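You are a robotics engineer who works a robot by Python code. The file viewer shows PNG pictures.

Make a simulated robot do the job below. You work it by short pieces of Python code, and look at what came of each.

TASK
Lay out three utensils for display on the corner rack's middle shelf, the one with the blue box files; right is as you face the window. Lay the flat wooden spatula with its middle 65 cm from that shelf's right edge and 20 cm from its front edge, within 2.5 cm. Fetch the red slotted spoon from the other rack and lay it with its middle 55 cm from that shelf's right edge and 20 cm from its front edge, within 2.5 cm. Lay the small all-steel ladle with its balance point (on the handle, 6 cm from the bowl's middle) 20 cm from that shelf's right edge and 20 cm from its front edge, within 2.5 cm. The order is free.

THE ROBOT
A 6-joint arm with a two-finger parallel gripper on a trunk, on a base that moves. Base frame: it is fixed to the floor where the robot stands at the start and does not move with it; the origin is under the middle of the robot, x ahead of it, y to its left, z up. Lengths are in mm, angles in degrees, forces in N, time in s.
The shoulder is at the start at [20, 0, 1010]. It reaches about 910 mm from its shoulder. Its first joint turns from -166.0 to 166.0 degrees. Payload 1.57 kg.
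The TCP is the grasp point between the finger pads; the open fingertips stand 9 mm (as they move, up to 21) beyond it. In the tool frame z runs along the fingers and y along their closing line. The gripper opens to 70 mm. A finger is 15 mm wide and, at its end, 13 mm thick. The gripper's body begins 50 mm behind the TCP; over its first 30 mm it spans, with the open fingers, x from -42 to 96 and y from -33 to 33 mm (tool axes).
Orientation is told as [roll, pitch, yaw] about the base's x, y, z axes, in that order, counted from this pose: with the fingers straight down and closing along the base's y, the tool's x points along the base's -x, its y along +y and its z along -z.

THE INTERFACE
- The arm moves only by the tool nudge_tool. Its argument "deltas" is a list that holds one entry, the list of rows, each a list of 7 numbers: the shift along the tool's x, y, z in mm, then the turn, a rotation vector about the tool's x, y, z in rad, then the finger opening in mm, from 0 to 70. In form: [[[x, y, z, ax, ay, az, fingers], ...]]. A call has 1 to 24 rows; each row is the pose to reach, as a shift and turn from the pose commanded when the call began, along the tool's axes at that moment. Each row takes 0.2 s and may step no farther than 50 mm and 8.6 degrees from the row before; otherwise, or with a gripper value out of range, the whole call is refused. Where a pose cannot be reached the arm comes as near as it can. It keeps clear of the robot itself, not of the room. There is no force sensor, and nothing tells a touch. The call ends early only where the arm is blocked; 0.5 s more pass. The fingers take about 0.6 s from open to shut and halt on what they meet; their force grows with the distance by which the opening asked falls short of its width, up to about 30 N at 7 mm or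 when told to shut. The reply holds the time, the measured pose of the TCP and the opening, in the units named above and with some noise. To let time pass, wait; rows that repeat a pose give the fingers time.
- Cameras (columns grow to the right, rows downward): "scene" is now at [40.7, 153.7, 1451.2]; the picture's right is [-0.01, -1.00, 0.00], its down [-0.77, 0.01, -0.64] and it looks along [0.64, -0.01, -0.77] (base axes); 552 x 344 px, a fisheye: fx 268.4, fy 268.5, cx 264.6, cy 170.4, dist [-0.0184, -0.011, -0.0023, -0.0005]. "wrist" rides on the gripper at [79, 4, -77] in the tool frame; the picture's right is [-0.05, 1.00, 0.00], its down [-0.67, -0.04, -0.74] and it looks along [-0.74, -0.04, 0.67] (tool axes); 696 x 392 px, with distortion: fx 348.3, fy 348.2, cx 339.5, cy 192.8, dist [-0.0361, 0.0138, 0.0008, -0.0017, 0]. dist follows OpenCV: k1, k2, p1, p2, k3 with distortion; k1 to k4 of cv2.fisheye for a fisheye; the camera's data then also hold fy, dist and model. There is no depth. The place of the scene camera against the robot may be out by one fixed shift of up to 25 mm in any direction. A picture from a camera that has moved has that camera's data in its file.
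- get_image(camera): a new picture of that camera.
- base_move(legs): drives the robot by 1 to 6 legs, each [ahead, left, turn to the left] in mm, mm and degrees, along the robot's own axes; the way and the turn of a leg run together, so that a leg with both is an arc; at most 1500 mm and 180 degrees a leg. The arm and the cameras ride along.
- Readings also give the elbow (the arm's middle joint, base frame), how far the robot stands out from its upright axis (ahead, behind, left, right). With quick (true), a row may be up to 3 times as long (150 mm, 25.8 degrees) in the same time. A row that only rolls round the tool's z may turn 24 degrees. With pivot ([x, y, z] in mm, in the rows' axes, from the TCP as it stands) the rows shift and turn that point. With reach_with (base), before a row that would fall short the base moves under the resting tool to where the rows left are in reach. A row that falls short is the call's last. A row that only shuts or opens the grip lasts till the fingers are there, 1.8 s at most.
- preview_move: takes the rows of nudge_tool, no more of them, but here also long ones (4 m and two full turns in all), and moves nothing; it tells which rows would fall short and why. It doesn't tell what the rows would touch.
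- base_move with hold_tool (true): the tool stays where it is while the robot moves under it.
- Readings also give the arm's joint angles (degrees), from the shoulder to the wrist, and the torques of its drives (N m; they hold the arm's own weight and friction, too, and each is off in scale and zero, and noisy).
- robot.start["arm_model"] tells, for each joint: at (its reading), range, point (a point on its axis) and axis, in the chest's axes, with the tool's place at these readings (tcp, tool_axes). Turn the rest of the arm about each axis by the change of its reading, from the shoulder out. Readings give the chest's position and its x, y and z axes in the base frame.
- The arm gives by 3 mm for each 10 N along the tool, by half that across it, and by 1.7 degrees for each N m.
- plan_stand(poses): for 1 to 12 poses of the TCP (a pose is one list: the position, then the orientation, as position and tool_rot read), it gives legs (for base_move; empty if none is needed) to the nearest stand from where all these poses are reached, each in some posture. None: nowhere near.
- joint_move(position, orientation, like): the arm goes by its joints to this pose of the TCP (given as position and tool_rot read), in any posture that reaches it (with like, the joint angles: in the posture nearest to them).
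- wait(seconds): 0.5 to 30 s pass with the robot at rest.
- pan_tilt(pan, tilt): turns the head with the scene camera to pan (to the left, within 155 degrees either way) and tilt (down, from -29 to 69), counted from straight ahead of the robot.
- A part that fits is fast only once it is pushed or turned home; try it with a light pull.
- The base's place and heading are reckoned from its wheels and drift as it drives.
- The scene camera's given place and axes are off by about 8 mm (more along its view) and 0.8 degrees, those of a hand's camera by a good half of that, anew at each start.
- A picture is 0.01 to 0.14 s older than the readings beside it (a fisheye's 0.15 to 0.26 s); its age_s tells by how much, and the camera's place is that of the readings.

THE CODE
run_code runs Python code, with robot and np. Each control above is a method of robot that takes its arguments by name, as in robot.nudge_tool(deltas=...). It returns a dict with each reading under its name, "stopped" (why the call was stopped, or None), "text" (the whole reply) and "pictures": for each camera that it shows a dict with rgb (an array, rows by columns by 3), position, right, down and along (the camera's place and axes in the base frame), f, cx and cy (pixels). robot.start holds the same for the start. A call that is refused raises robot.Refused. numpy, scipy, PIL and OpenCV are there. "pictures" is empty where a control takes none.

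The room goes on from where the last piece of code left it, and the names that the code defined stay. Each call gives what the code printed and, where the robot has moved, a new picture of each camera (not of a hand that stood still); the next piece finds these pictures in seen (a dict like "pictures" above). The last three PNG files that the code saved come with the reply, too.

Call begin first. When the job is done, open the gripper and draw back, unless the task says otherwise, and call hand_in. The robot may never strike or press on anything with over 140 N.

Request:
begin()

```text
The code runs in /workdir/runs/start0.
time: 0.0
position: [328.7, -0.8, 998.6]
tool_rot: [-0.1, 0.0, -0.1]
opening: 69.7
joint angles: [0.4, -6.3, 0.0, 132.9, 0.0, 53.3, -0.4]
joint torques: [0.39, -9.78, 0.01, -7.78, -0.04, 0.04, -0.01]
elbow: [18.0, 0.1, 1373.8]
robot x, y, heading: [0.7, -3.0, 0.0]
stands out: [374.0, 325.0, 285.0, 285.0]
chest position: [-0.5, 1.4, 1009.1]
chest axes: [[1.0, 0.0, -0.0006], [0.0, 1.0, -0.0007], [0.0006, 0.0007, 1.0]]
head pan, tilt: [-0.6, 50.0]
at 0 s; pictures: scene, wrist
```

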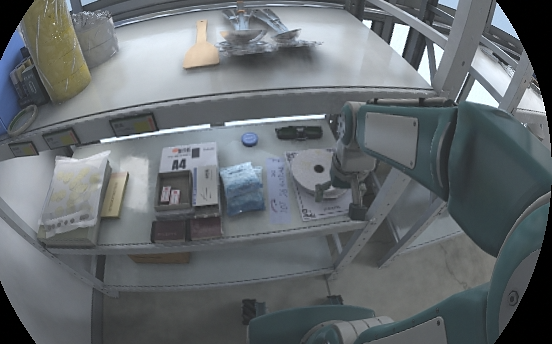

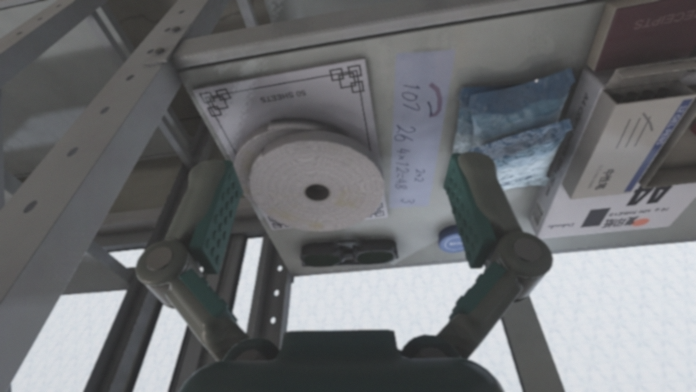

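```python
import cv2, json
from PIL import Image
print({k:v for k,v in robot.start.items() if k not in('pictures','text')})
for k,p in robot.start['pictures'].items():
    print(k,{a:b for a,b in p.items() if a!='rgb'})
def save(p,name,s=2):
    im=Image.fromarray(p['rgb']); im=im.resize((im.width*s,im.height*s),Image.LANCZOS); im.save(name)
r=robot.pan_tilt(pan=0,tilt=20)
save(r['pictures']['scene'],'a.png')
r=robot.pan_tilt(pan=-60,tilt=25)
save(r['pictures']['scene'],'b.png')
r=robot.pan_tilt(pan=60,tilt=25)
save(r['pictures']['scene'],'c.png')
print(r['text'])
```

```text
{'stopped': None, 'time': 0.0, 'position': [328.7, -0.8, 998.6], 'tool_rot': [-0.1, 0.0, -0.1], 'opening': 69.7, 'joint angles': [0.4, -6.3, 0.0, 132.9, 0.0, 53.3, -0.4], 'joint torques': [0.39, -9.78, 0.01, -7.78, -0.04, 0.04, -0.01], 'elbow': [18.0, 0.1, 1373.8], 'robot x, y, heading': [0.7, -3.0, 0.0], 'stands out': [374.0, 325.0, 285.0, 285.0], 'chest position': [-0.5, 1.4, 1009.1], 'chest axes': [[1.0, 0.0, -0.0006], [0.0, 1.0, -0.0007], [0.0006, 0.0007, 1.0]], 'head pan, tilt': [-0.6, 50.0], 'arm_model': {'at': [0.42, -6.3, 0.0, 132.87, -0.02, 53.29, -0.36], 'range': [[-164.0, 164.0], [-84.0, 118.0], [0.0, 0.0], [2.0, 147.0], [-164.0, 164.0], [-115.0, 115.0], [-172.0, 172.0]], 'point': [[19.5, -0.6, -166.4], [19.4, -0.7, 1.1], [7.4, -0.7, 109.1], [17.2, -1.0, 365.3], [131.8, -1.8, 327.7], [327.3, -3.1, 182.8], [327.5, -3.1, 112.8]], 'axis': [[0.0006, 0.0007, -1.0], [0.0074, 1.0, 0.0007], [0.0, 0.0, 0.0], [0.0074, 1.0, 0.0007], [0.8035, -0.0055, -0.5953], [0.0072, 1.0, 0.0004], [0.003, 0.0004, -1.0]], 'slides': [False, False, False, False, False, False, False], 'tcp': [327.9, -3.0, -8.3], 'tool_axes': [[-1.0, 0.0009, -0.003], [0.0009, 1.0, 0.0004], [0.003, 0.0004, -1.0]]}}
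scene {'position': array([  40.7,  153.7, 1451.2]), 'right': array([-1.030e-02, -9.999e-01,  7.000e-04]), 'down': array([-0.7663,  0.0074, -0.6424]), 'along': array([ 0.6424, -0.0072, -0.7664]), 'f': 268.4, 'cx': 264.6, 'cy': 170.4, 'fy': 268.5, 'dist': array([-0.0184, -0.011 , -0.0023, -0.0005]), 'model': 'fisheye', 'age_s': 0.207}
wrist {'position': array([ 251.4,    3.4, 1077.4]), 'right': array([ 5.390e-02,  9.985e-01, -3.000e-04]), 'down': array([ 0.665 , -0.0356,  0.746 ]), 'along': array([ 0.745 , -0.0404, -0.6659]), 'f': 348.3, 'cx': 339.5, 'cy': 192.8, 'fy': 348.2, 'dist': array([-0.0361,  0.0138,  0.0008, -0.0017,  0.    ]), 'model': 'radial', 'age_s': 0.052}
Traceback (most recent call last):
  File "code1", line 10, in <module>
    save(r['pictures']['scene'],'a.png')
         ~~~~~~~~~~~~~^^^^^^^^^
KeyError: 'scene'
at 1 s; pictures: scene, wrist
```

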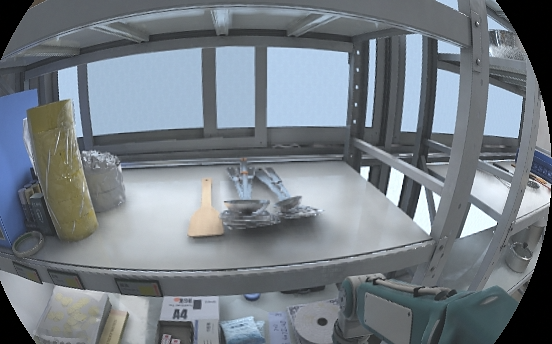

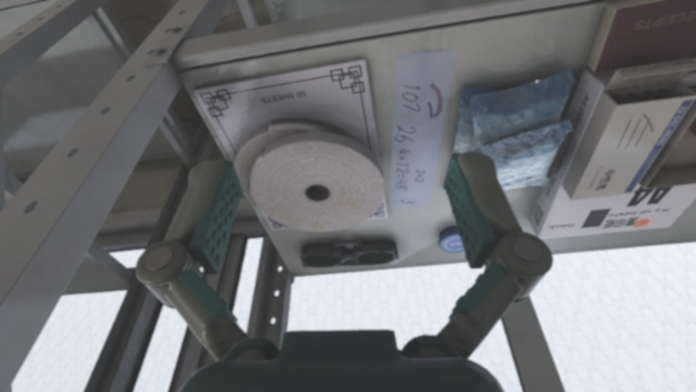

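```python
def gi(c):
    return robot.get_image(camera=c)['pictures'][c]
def look(pan,tilt,name=None,s=2):
    robot.pan_tilt(pan=pan,tilt=tilt); robot.wait(seconds=0.5)
    p=gi('scene')
    if name: save(p,name,s)
    return p
P={}
P['a']=look(0,25,'a.png',3)
P['b']=look(-60,25,'b.png',3)
P['c']=look(60,25,'c.png')
for k in 'abc': print({a:b for a,b in P[k].items() if a!='rgb'})
```

```text
{'position': array([  65.2,  154.8, 1500.8]), 'right': array([-1.e-04, -1.e+00,  7.e-04]), 'down': array([-4.234e-01, -6.000e-04, -9.060e-01]), 'along': array([ 9.060e-01, -3.000e-04, -4.234e-01]), 'f': 268.4, 'cx': 264.6, 'cy': 170.4, 'fy': 268.5, 'dist': array([-0.0184, -0.011 , -0.0023, -0.0005]), 'model': 'fisheye', 'age_s': 0.206}
{'position': array([   3.2,   47.3, 1500.9]), 'right': array([-0.865 , -0.5017,  0.0009]), 'down': array([-0.2127,  0.3652, -0.9063]), 'along': array([ 0.4544, -0.7842, -0.4226]), 'f': 268.4, 'cx': 264.6, 'cy': 170.4, 'fy': 268.5, 'dist': array([-0.0184, -0.011 , -0.0023, -0.0005]), 'model': 'fisheye', 'age_s': 0.225}
{'position': array([   3.1,  262.4, 1500.8]), 'right': array([ 8.656e-01, -5.007e-01, -2.000e-04]), 'down': array([-0.2123, -0.3668, -0.9057]), 'along': array([ 0.4534,  0.7841, -0.4238]), 'f': 268.4, 'cx': 264.6, 'cy': 170.4, 'fy': 268.5, 'dist': array([-0.0184, -0.011 , -0.0023, -0.0005]), 'model': 'fisheye', 'age_s': 0.214}
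at 8 s; pictures: scene, wrist, a.png, b.png, c.png
```

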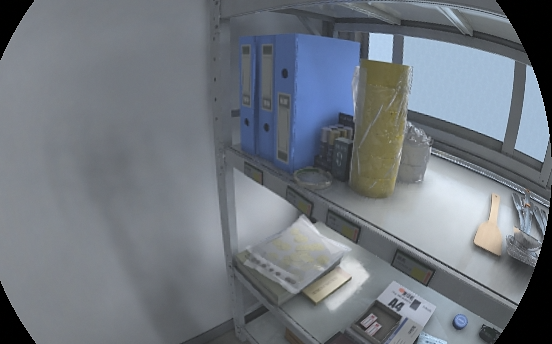

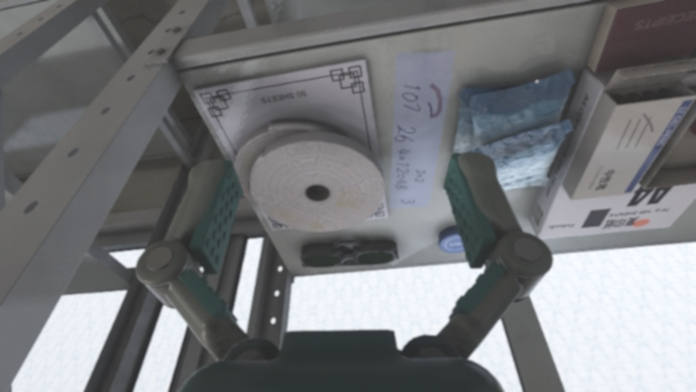

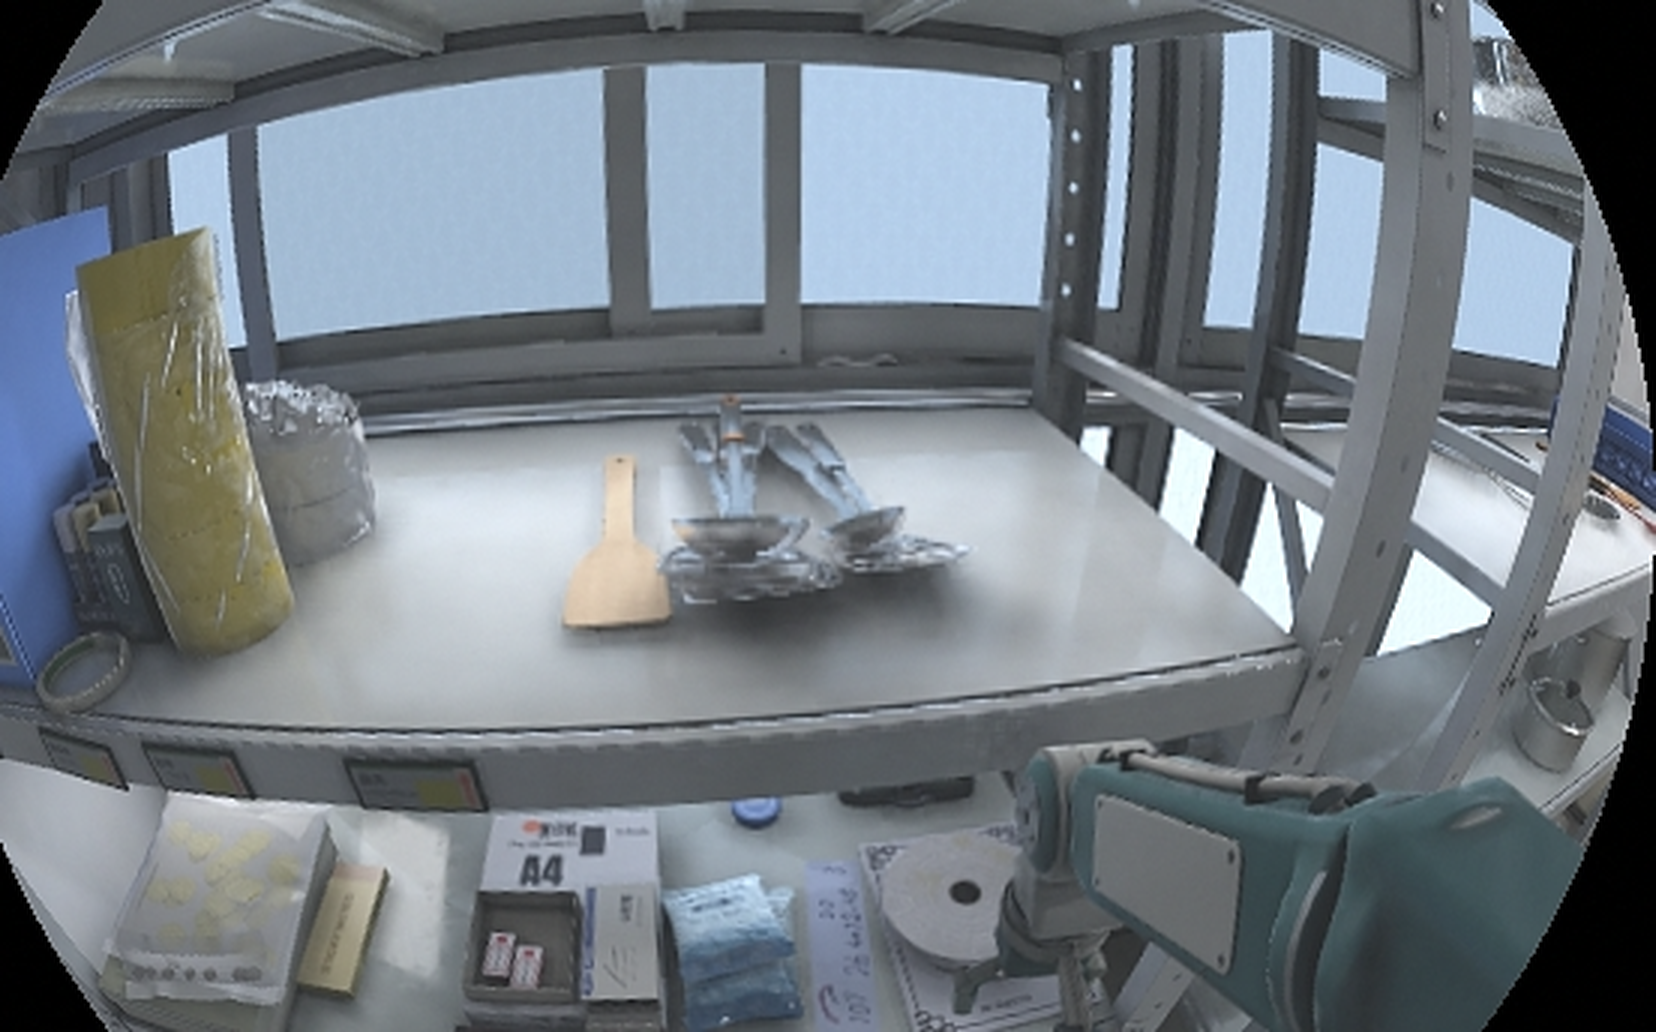

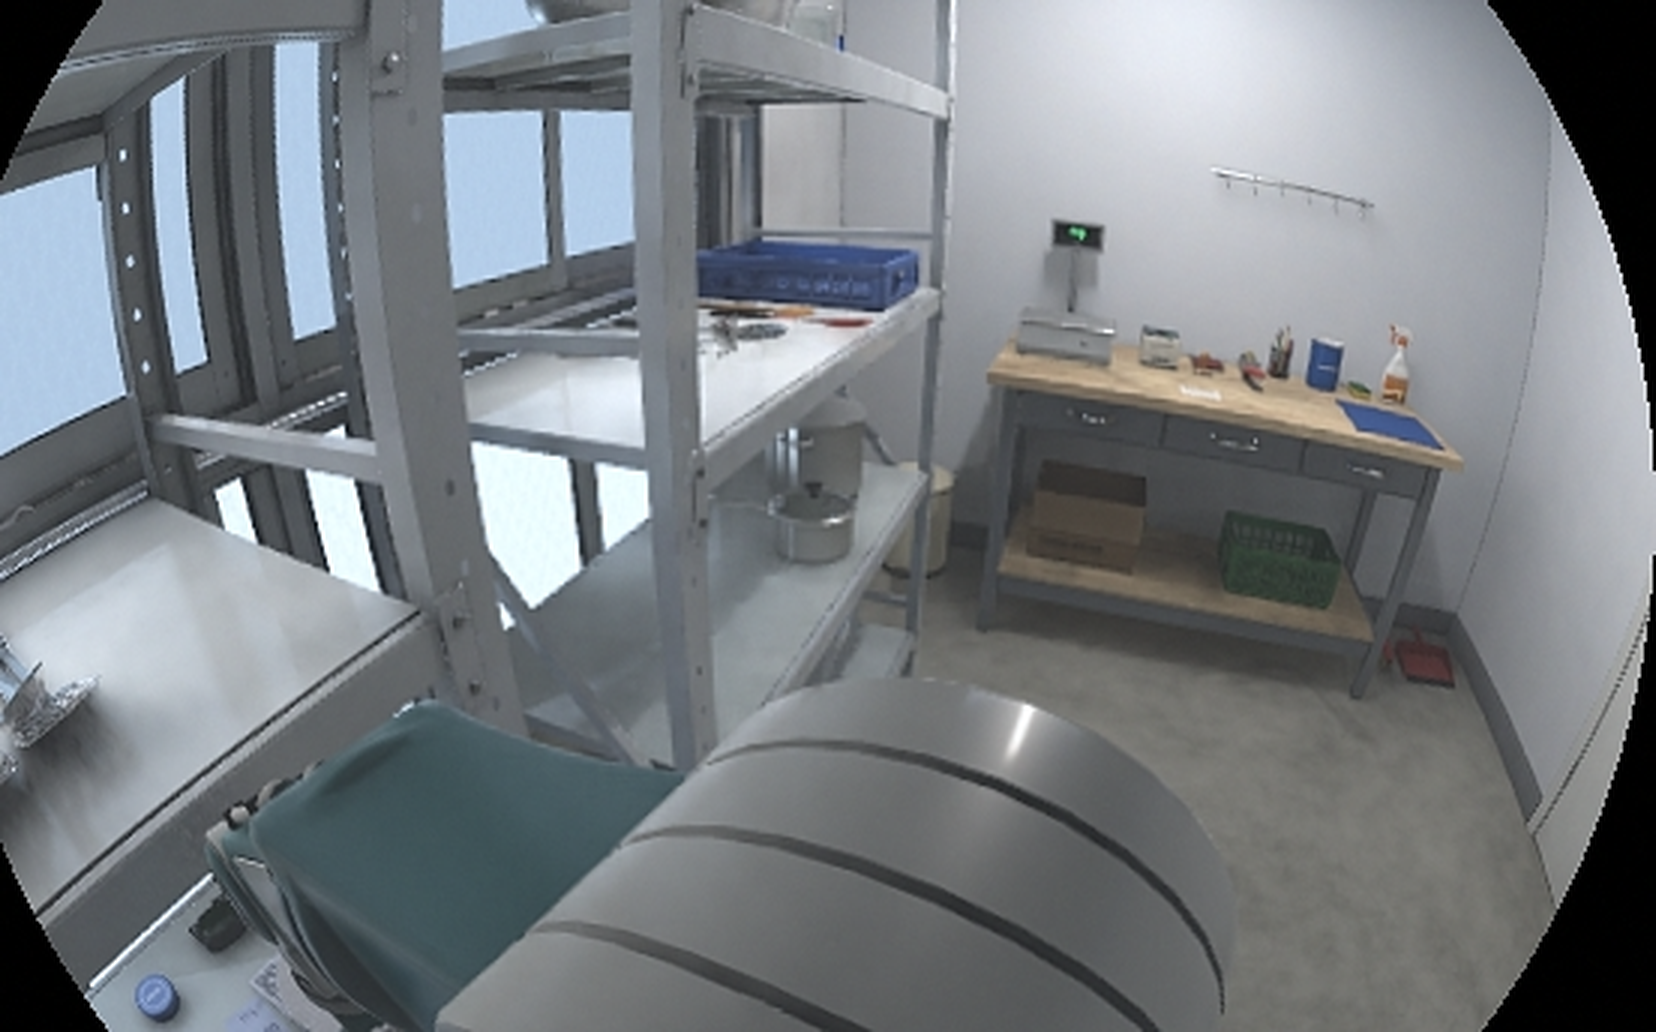

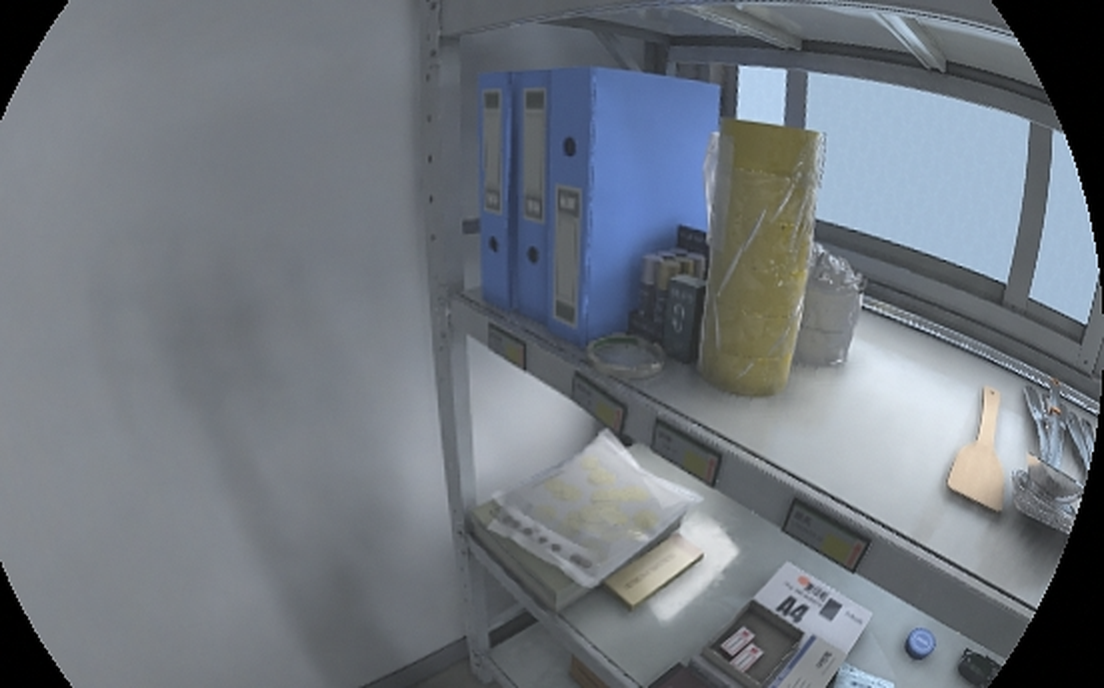

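```python
from scipy.spatial.transform import Rotation as Rot
def Kof(p): return np.array([[p['f'],0,p['cx']],[0,p.get('fy',p['f']),p['cy']],[0,0,1.]])
def Rof(p): return np.stack([p['right'],p['down'],p['along']],1)
def ray(p,u,v):
    pt=np.array([[[u,v]]],float)
    if p.get('model')=='fisheye': n=cv2.fisheye.undistortPoints(pt,Kof(p),np.array(p['dist'],float))[0,0]
    else: n=cv2.undistortPoints(pt,Kof(p),np.array(p['dist'],float))[0,0]
    d=Rof(p)@np.array([n[0],n[1],1.]); return d/np.linalg.norm(d)
def proj(p,X):
    X=np.atleast_2d(np.array(X,float)); c=(X-p['position'])@np.linalg.inv(Rof(p)).T
    if p.get('model')=='fisheye':
        r=np.hypot(c[:,0],c[:,1]); th=np.arctan2(r,c[:,2]); k=p['dist']
        td=th*(1+k[0]*th**2+k[1]*th**4+k[2]*th**6+k[3]*th**8)
        return np.stack([p['cx']+p['f']*td*c[:,0]/np.maximum(r,1e-9),p['cy']+p['fy']*td*c[:,1]/np.maximum(r,1e-9)],1)
    return cv2.projectPoints(c.reshape(-1,1,3),np.zeros(3),np.zeros(3),Kof(p),np.array(p['dist'],float))[0][:,0]
def onz(p,u,v,z):
    d=ray(p,u,v); return p['position']+d*(z-p['position'][2])/d[2]
def tri(obs):
    A=np.zeros((3,3));b=np.zeros(3)
    for p,u,v in obs:
        d=ray(p,u,v);M=np.eye(3)-np.outer(d,d);A+=M;b+=M@p['position']
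    X=np.linalg.solve(A,b)
    return X,[np.round(proj(p,X)[0]-[u,v],1) for p,u,v in obs]
np.set_printoptions(precision=1,suppress=True)
P['d']=look(-120,35,'a.png',2)
P['e']=look(150,35,'b.png',2)
P['f']=look(-75,40,'c.png',2)
```

```text
at 20 s; pictures: scene, wrist, a.png, b.png, c.png
```

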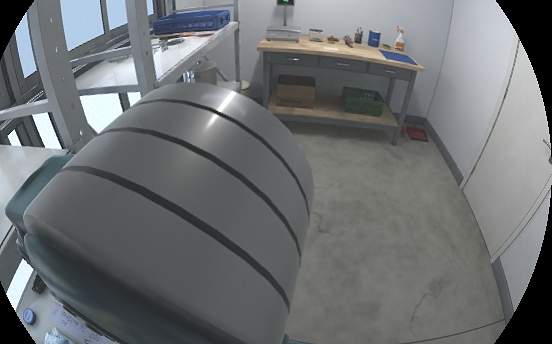

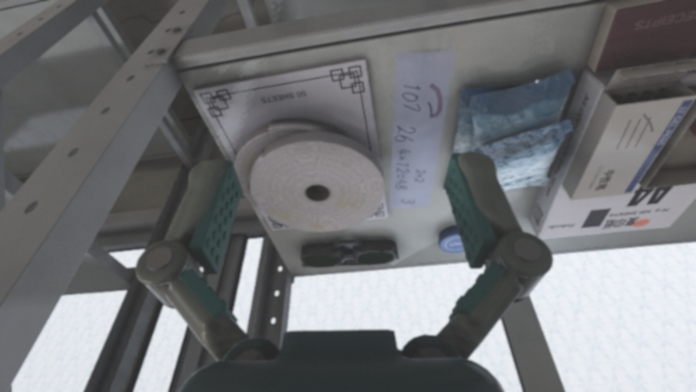

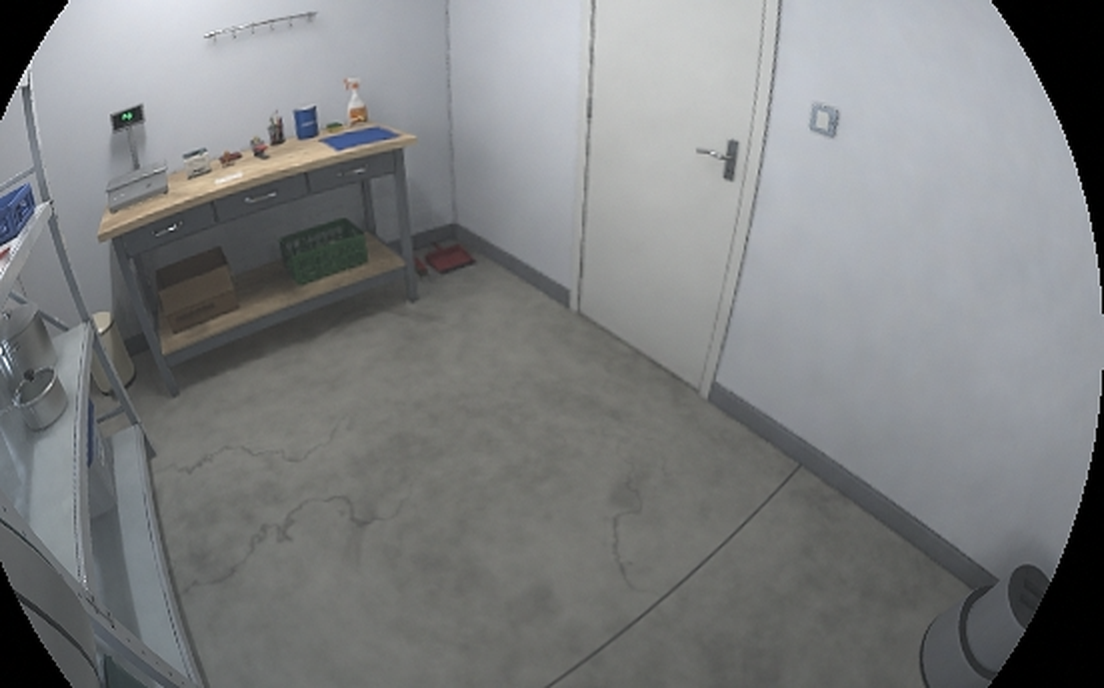

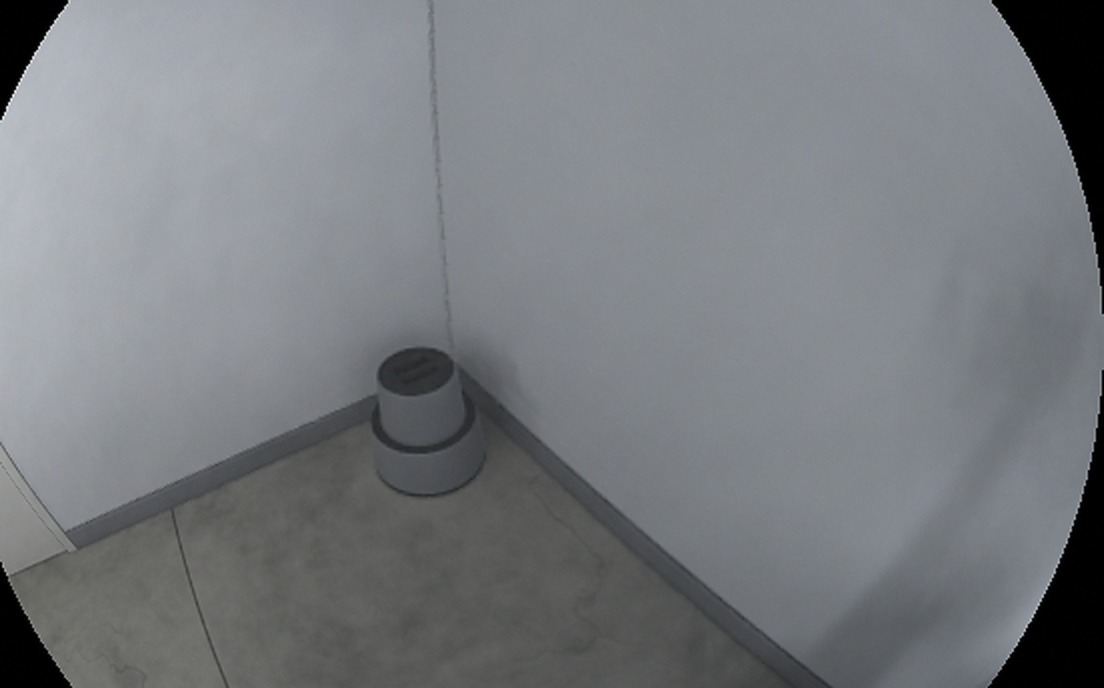

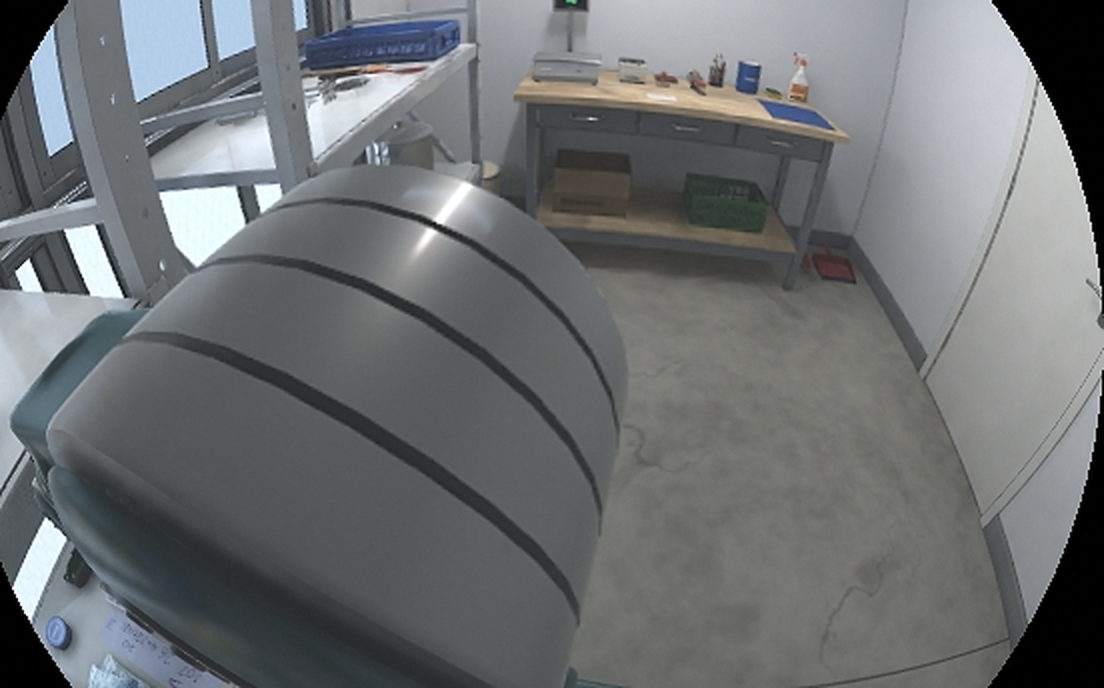

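```python
def S(p,u,v,s): return (p,(u+.5)/s-.5,(v+.5)/s-.5)
print('FR',tri([S(P['a'],1290,633,3),S(P['b'],420,607,3)]))
print('BR',tri([S(P['a'],1033,404,3),S(P['b'],150,497,3)]))
print('hole',tri([S(P['a'],620,461,3),S(P['c'],990,393,2)]))
print('spFL',tri([S(P['a'],563,624,3),S(P['c'],947,486,2)]))
print('spFR',tri([S(P['a'],670,620,3),S(P['c'],1002,510,2)]))
print('upper beam bottom R',tri([S(P['a'],1417,78,3),S(P['b'],362,35,3)]))
for z in (1130,1160,1190):
    print(z,[onz(*S(P['a'],u,v,3),z) for u,v in [(1290,633),(1033,404),(620,461),(563,624),(670,620),(600,724),(200,718)]])
print('wall',[onz(*S(P['d'],u,v,2),0) for u,v in [(457,245),(570,308),(710,400),(990,590),(175,395),(415,300),(152,455),(205,680)]])
print('wall',[onz(*S(P['e'],u,v,2),0) for u,v in [(75,550),(370,420),(430,495),(490,420),(800,688)]])
```

```text
FR (array([ 519.8, -240.4, 1180.8]), [array([-0.1,  0.5]), array([-0.1, -0.5])])
BR (array([ 985.4, -138.4, 1216.6]), [array([-0. ,  0.3]), array([-0.1, -0.3])])
hole (array([ 829.4,  335.4, 1197.8]), [array([0.2, 1.3]), array([ 0.4, -1.3])])
spFL (array([ 509.5,  311.5, 1206.6]), [array([0.3, 1.2]), array([ 0.4, -1.2])])
spFR (array([ 520.1,  239. , 1207.9]), [array([-0. , -0.1]), array([-0. ,  0.1])])
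upper beam bottom R (array([ 447.4, -208.9, 1603.4]), [array([ 0. , -0.5]), array([-0. ,  0.5])])
1130 [array([ 594.5, -305.1, 1130. ]), array([1271.2, -229.6, 1130. ]), array([1013.7,  379.2, 1130. ]), array([ 630.7,  354.5, 1130. ]), array([ 640.8,  261.3, 1130. ]), array([ 500. ,  294.2, 1130. ]), array([ 456. ,  646.6, 1130. ])]
1160 [array([ 551.7, -267.9, 1160. ]), array([1173.6, -198.5, 1160. ]), array([ 937.,  361., 1160.]), array([ 584.9,  338.3, 1160. ]), array([ 594.2,  252.7, 1160. ]), array([ 464.8,  282.9, 1160. ]), array([ 424.4,  606.8, 1160. ])]
1190 [array([ 508.9, -230.7, 1190. ]), array([1076. , -167.4, 1190. ]), array([ 860.2,  342.9, 1190. ]), array([ 539.2,  322.1, 1190. ]), array([ 547.7,  244. , 1190. ]), array([ 429.6,  271.6, 1190. ]), array([ 392.8,  567. , 1190. ])]
wall [array([-1315.7, -3001.9,     0. ]), array([-1516.6, -1950.7,     0. ]), array([-1632.8, -1013.5,     0. ]), array([-1864.2,   496.7,     0. ]), array([  572. , -2258.9,     0. ]), array([ -825.3, -2451.9,     0. ]), array([  693.3, -1857.8,     0. ]), array([ 554.7, -732.7,    0. ])]
wall [array([-1646.5, -1022.6,     0. ]), array([-1836.5,   419.2,     0. ]), array([-1354.8,   495. ,     0. ]), array([-1599.6,   857.3,     0. ]), array([ -91.9, 1073.3,    0. ])]
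at 20 s; pictures: none, as the robot has not moved
```

```python
R0=np.diag([-1.,1,-1])
def RR(rpy): return Rot.from_euler('xyz',rpy,degrees=True).as_matrix()@R0
def rpy_of(R): return Rot.from_matrix(R@R0.T).as_euler('xyz',degrees=True)
ST={}
def upd(r):
    for k,v in r.items():
        if k not in('pictures',): ST[k]=v
    return r
def state(n=1):
    ps=[];rs=[]
    for i in range(n):
        r=upd(robot.wait(seconds=0.5)); ps.append(r['position']); rs.append(RR(r['tool_rot']))
    return np.mean(ps,0),Rot.from_matrix(rs).mean().as_matrix()
def show():
    print('t',ST['time'],'pos',ST['position'],'rot',ST['tool_rot'],'open',ST['opening'],'q',ST['joint angles'],'elbow',ST['elbow'],'base',ST['robot x, y, heading'],'stop',ST['stopped'])
G={'open':70}
def mkrows(p0,Ra,wps,step=30,astep=6):
    rows=[];pp,Rp=p0,Ra
    for w in wps:
        p1=np.array(w[0],float);R1=w[1] if np.ndim(w[1])==2 else RR(w[1]); g=w[2] if len(w)>2 else G['open']
        rv=Rot.from_matrix(Rp.T@R1).as_rotvec()
        n=max(1,int(np.ceil(np.linalg.norm(p1-pp)/step)),int(np.ceil(np.degrees(np.linalg.norm(rv))/astep)))
        for i in range(1,n+1):
            p=pp+(p1-pp)*i/n; R=Rp@Rot.from_rotvec(rv*i/n).as_matrix()
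            rows.append((p,R,g))
        pp,Rp=p1,R1
    return rows
def rel(rows,p0,Ra):
    return [[float(x) for x in list(Ra.T@(p-p0))+list(Rot.from_matrix(Ra.T@R).as_rotvec())+[g]] for p,R,g in rows]
CMD={}
def cmd():
    if 'p' not in CMD: CMD['p'],CMD['R']=state(2)
    return CMD['p'],CMD['R']
def go(*wps,step=30,astep=6,quiet=False):
    p0,Ra=cmd(); rows=mkrows(p0,Ra,wps,step,astep)
    while rows:
        ch,rows=rows[:24],rows[24:]
        r=upd(robot.nudge_tool(deltas=[rel(ch,p0,Ra)]))
        p0,Ra=ch[-1][0],ch[-1][1]; CMD['p'],CMD['R']=p0,Ra; G['open']=ch[-1][2]
        err=np.linalg.norm(np.array(r['position'])-p0)
        if r['stopped'] or err>8:
            print('!!',err,r['text']); CMD.clear(); return False
    if not quiet: show()
    return True
def prev(*wps):
    p0,Ra=cmd(); rows=mkrows(p0,Ra,wps,1e4,1e4)
    r=robot.preview_move(deltas=[rel(rows,p0,Ra)]); print(r['text'])
def base(*legs,**k):
    r=upd(robot.base_move(legs=[list(map(float,l)) for l in legs],**k)); CMD.clear(); show(); return r
AM=robot.start['arm_model']
def fk(q):
    T=np.eye(4);pts=[];Ts=[]
    for i in range(7):
        a=np.array(AM['axis'][i]);c=np.array(AM['point'][i])
        pts.append(T[:3,:3]@c+T[:3,3])
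        if np.linalg.norm(a)>0:
            R=Rot.from_rotvec(a/np.linalg.norm(a)*np.radians(q[i]-AM['at'][i])).as_matrix()
            M=np.eye(4);M[:3,:3]=R;M[:3,3]=c-R@c;T=T@M
        Ts.append(T)
    return T[:3,:3]@np.array(AM['tcp'])+T[:3,3],T[:3,:3]@np.array(AM['tool_axes']).T,np.array(pts)
from scipy.optimize import least_squares
def chest(b=None):
    if b is None: return np.array(ST['chest position']),np.array(ST['chest axes']).T
    return np.array([b[0],b[1],1009.5]),Rot.from_euler('z',b[2],degrees=True).as_matrix()
def ik(p,R,b=None,q0=None):
    if np.ndim(R)==1:R=RR(R)
    c,C=chest(b);pl=C.T@(np.array(p)-c);Rl=C.T@R
    q0=np.array(ST['joint angles'] if q0 is None else q0,float);idx=[0,1,3,4,5,6]
    lo=np.array(AM['range'])[idx,0];hi=np.array(AM['range'])[idx,1]
    def f(x):
        q=np.zeros(7);q[idx]=x;a,B,_=fk(q);return np.r_[a-pl,200*Rot.from_matrix(B.T@Rl).as_rotvec()]
    s=least_squares(f,np.clip(q0[idx],lo+.01,hi-.01),bounds=(lo,hi));q=np.zeros(7);q[idx]=s.x
    pts=fk(q)[2]@C.T+c
    return q,round(float(np.linalg.norm(s.fun)),1),pts[3],pts[5]
state();show()
for p,r in [([300,0,1350],[0,0,0]),([330,0,1350],[0,-20,0]),([600,0,1220],[0,0,0]),([650,0,1220],[0,-20,0]),([650,0,1300],[0,0,0]),([650,0,1300],[0,-30,0]),([500,0,1220],[0,0,0])]:
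    print(p,r,ik(p,r))
prev(([300,0,1150],[0,0,0]),([300,0,1350],[0,0,0]))
```

```text
t 20.9 pos [328.3, -1.2, 998.3] rot [-0.1, 0.0, -0.1] open 69.7 q [0.5, -6.3, 0.0, 132.9, -0.1, 53.3, -0.4] elbow [18.0, 0.1, 1373.8] base [0.7, -3.0, 0.0] stop None
[300, 0, 1350] [0, 0, 0] (array([  0.1, -11.8,   0. ,  79.9,  -0. , 111.9,  -0.1]), 0.0, array([ -17.9,    0.7, 1372.5]), array([ 300. ,   -0. , 1541.1]))
[330, 0, 1350] [0, -20, 0] (array([  0.2, -17.9,   0. ,  87. ,   0.1,  90.9,  -0.2]), 0.0, array([ -56.2,    0.9, 1366.6]), array([ 264.6,   -0. , 1529.6]))
[600, 0, 1220] [0, 0, 0] (array([  0.1,  36.7,   0. ,  37.7,  -0. , 105.6,  -0.1]), 0.0, array([ 265.6,    0.3, 1278.1]), array([ 600. ,   -0. , 1411.1]))
[650, 0, 1220] [0, -20, 0] (array([ 0.1, 31.1,  0. , 49. ,  0. , 79.9, -0.1]), 0.0, array([ 238.7,    0.4, 1300.6]), array([ 584.6,   -0. , 1399.6]))
[650, 0, 1300] [0, 0, 0] (array([  0.1,  45.4,   0. ,  12. ,   0. , 112.6,  -0.1]), 54.2, array([ 303.4,    0.3, 1237.6]), array([ 584.4,    0. , 1462.3]))
[650, 0, 1300] [0, -30, 0] (array([ 0.1, 29.9,  0. , 39.8,  0. , 80.4, -0.1]), 0.0, array([ 232.2,    0.3, 1305.4]), array([ 554.4,   -0. , 1465.5]))
[500, 0, 1220] [0, 0, 0] (array([ 0.1, 14.3,  0. , 72.3, -0. , 93.4, -0.1]), 0.0, array([ 145.1,    0.4, 1351.8]), array([ 500. ,   -0. , 1411.1]))
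every row is in reach
at 22 s; pictures: scene, wrist
```

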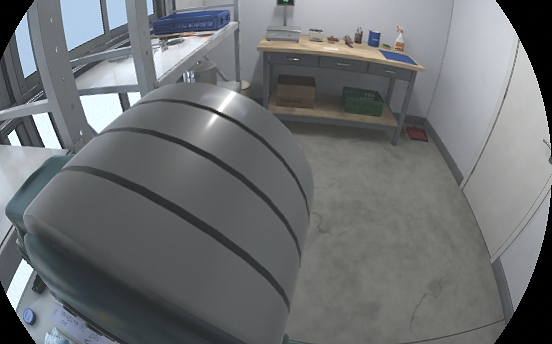

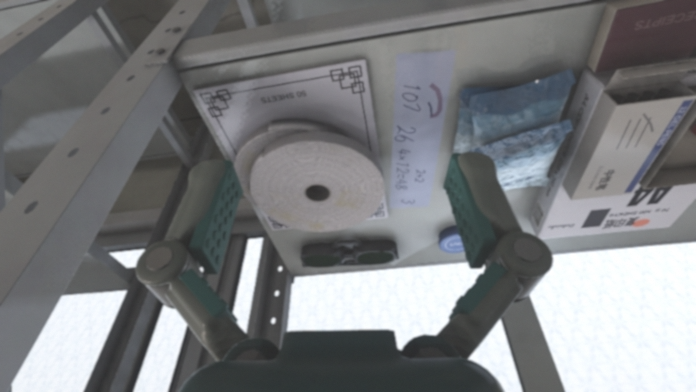

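```python
robot.pan_tilt(pan=0,tilt=30)
go(([290,0,1100],[0,0,0]),([280,0,1340],[0,0,0]))
W={}
def wp(name=None,s=2,flip=True):
    robot.wait(seconds=0.5); p=gi('wrist')
    if name:
        im=Image.fromarray(p['rgb'][::-1,::-1].copy() if flip else p['rgb']); im.resize((im.width*s,im.height*s),Image.LANCZOS).save(name)
    return p
def F(p,u,v,s=2): return (p,695-((u+.5)/s-.5),391-((v+.5)/s-.5))
W['a']=wp('a.png')
P['g']=gi('scene'); save(P['g'],'b.png',3)
```

```text
t 27.4 pos [279.4, -0.5, 1339.9] rot [-0.1, 0.0, -0.1] open 69.7 q [0.3, -15.7, 0.0, 84.6, -0.1, 111.0, -0.3] elbow [-40.8, 0.1, 1370.7] base [0.7, -3.0, 0.0] stop None
at 28 s; pictures: scene, wrist, a.png, b.png
```

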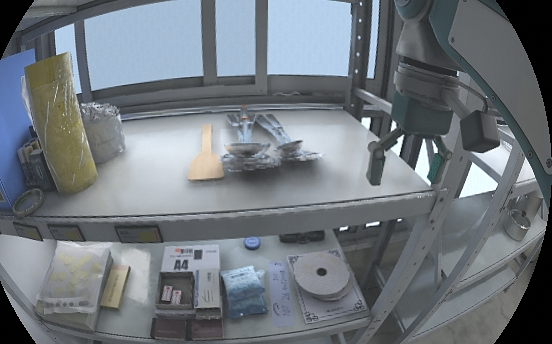

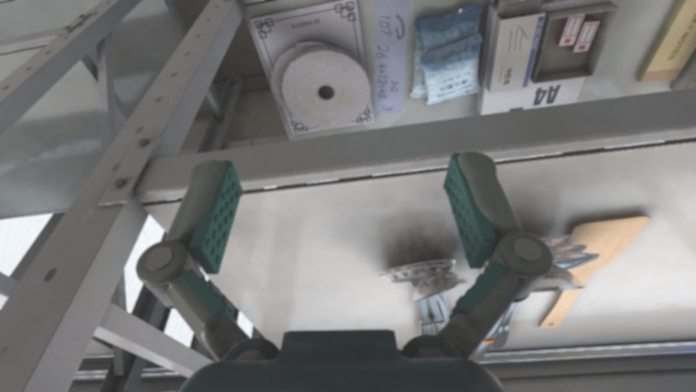

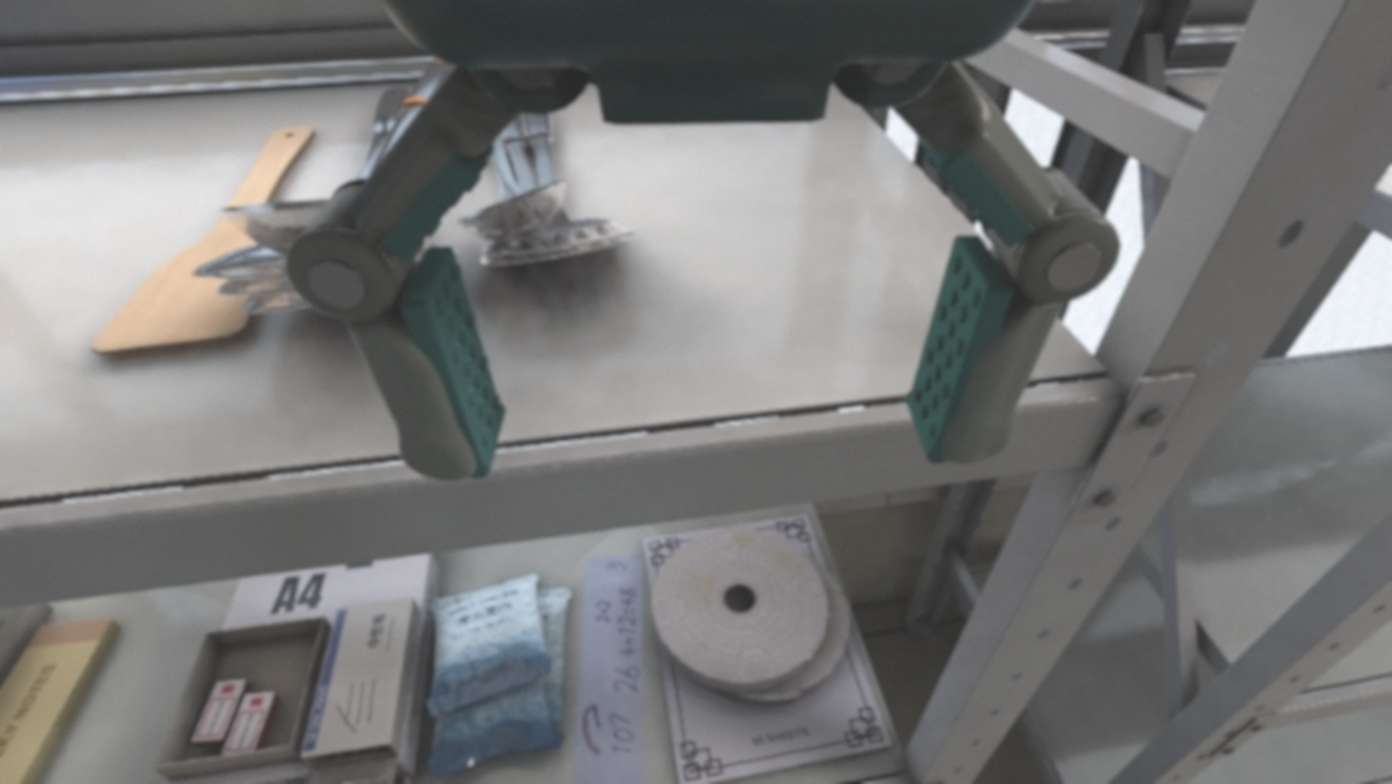

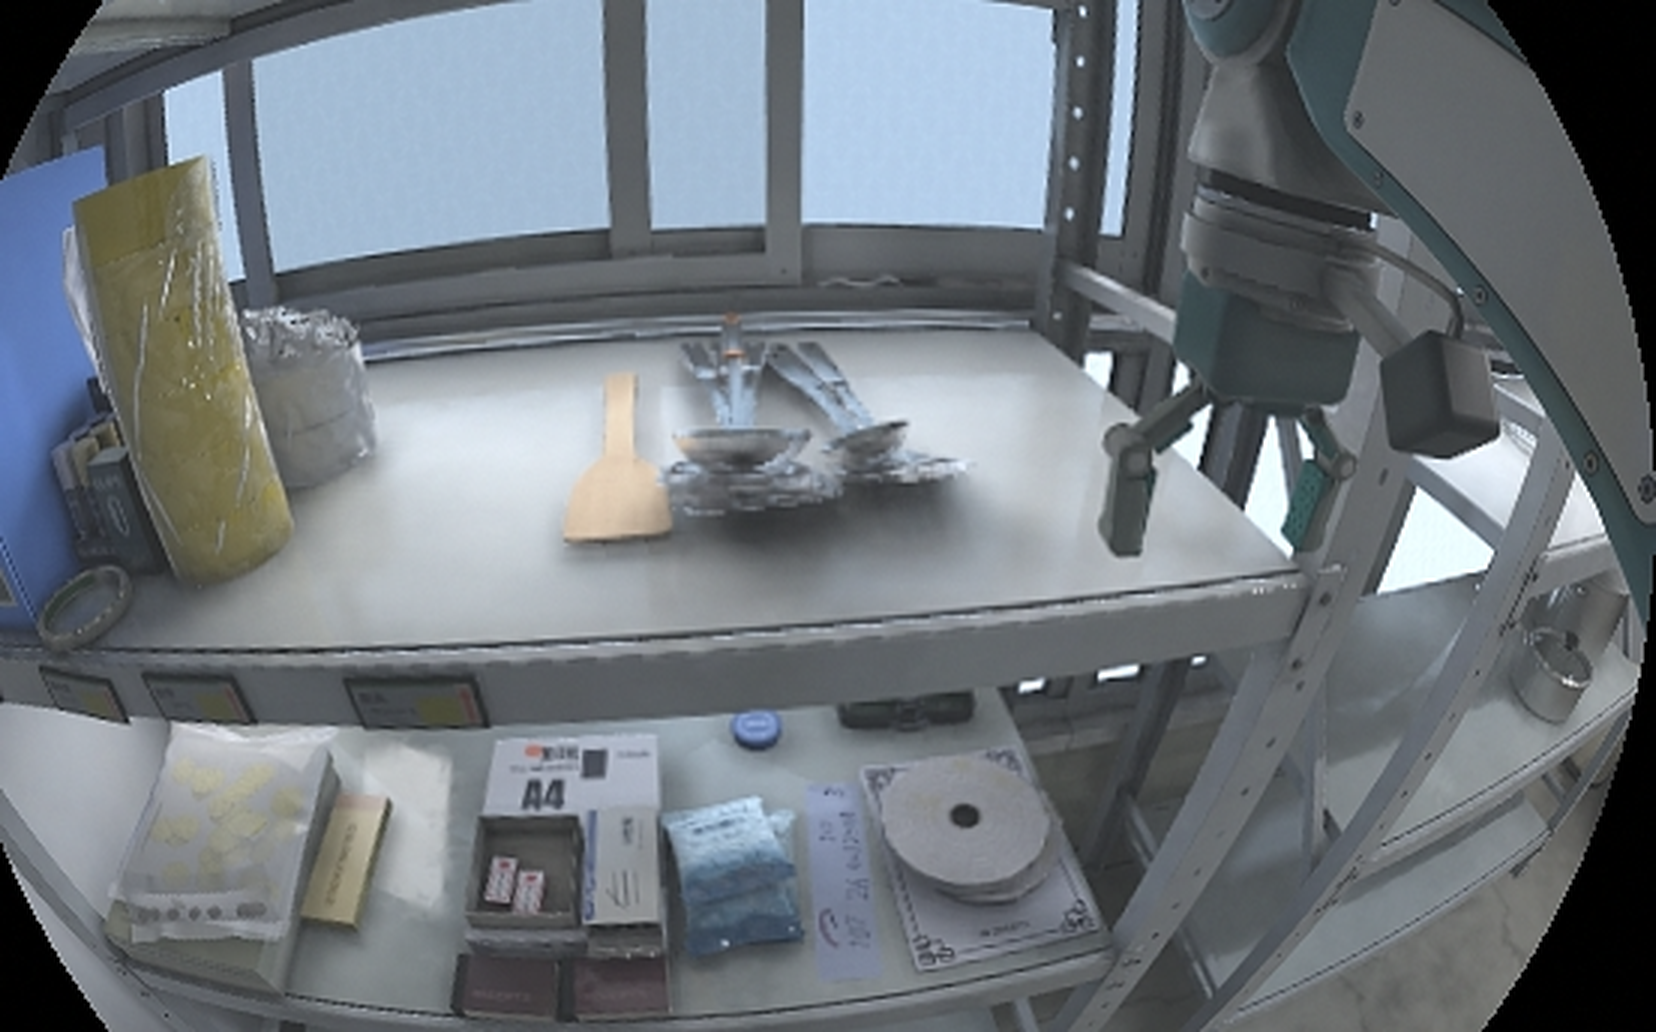

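```python
go(([340,-60,1400],[0,-30,0]))
W['b']=wp('a.png')
go(([340,120,1400],[0,-30,8]))
W['c']=wp('b.png')
go(([320,260,1380],[0,-30,8]))
W['d']=wp('c.png')
```

```text
t 29.5 pos [340.4, -60.9, 1401.7] rot [0.0, -30.1, 0.2] open 69.7 q [15.7, -16.5, 0.0, 78.8, 7.9, 88.6, -14.0] elbow [-42.4, 16.3, 1366.4] base [0.7, -3.0, 0.0] stop None
t 32.2 pos [339.7, 118.5, 1402.7] rot [-0.1, -30.1, 8.1] open 69.7 q [-24.9, -14.3, 0.0, 76.8, -8.4, 88.6, 14.9] elbow [-27.5, -19.9, 1369.2] base [0.7, -3.0, 0.0] stop None
t 34.2 pos [317.8, 257.8, 1380.8] rot [-0.3, -30.0, 8.0] open 69.7 q [-50.3, -5.8, 0.0, 72.9, -19.9, 89.8, 38.3] elbow [21.9, 0.2, 1375.0] base [0.7, -2.9, 0.0] stop None
at 35 s; pictures: scene, wrist, a.png, b.png, c.png
```

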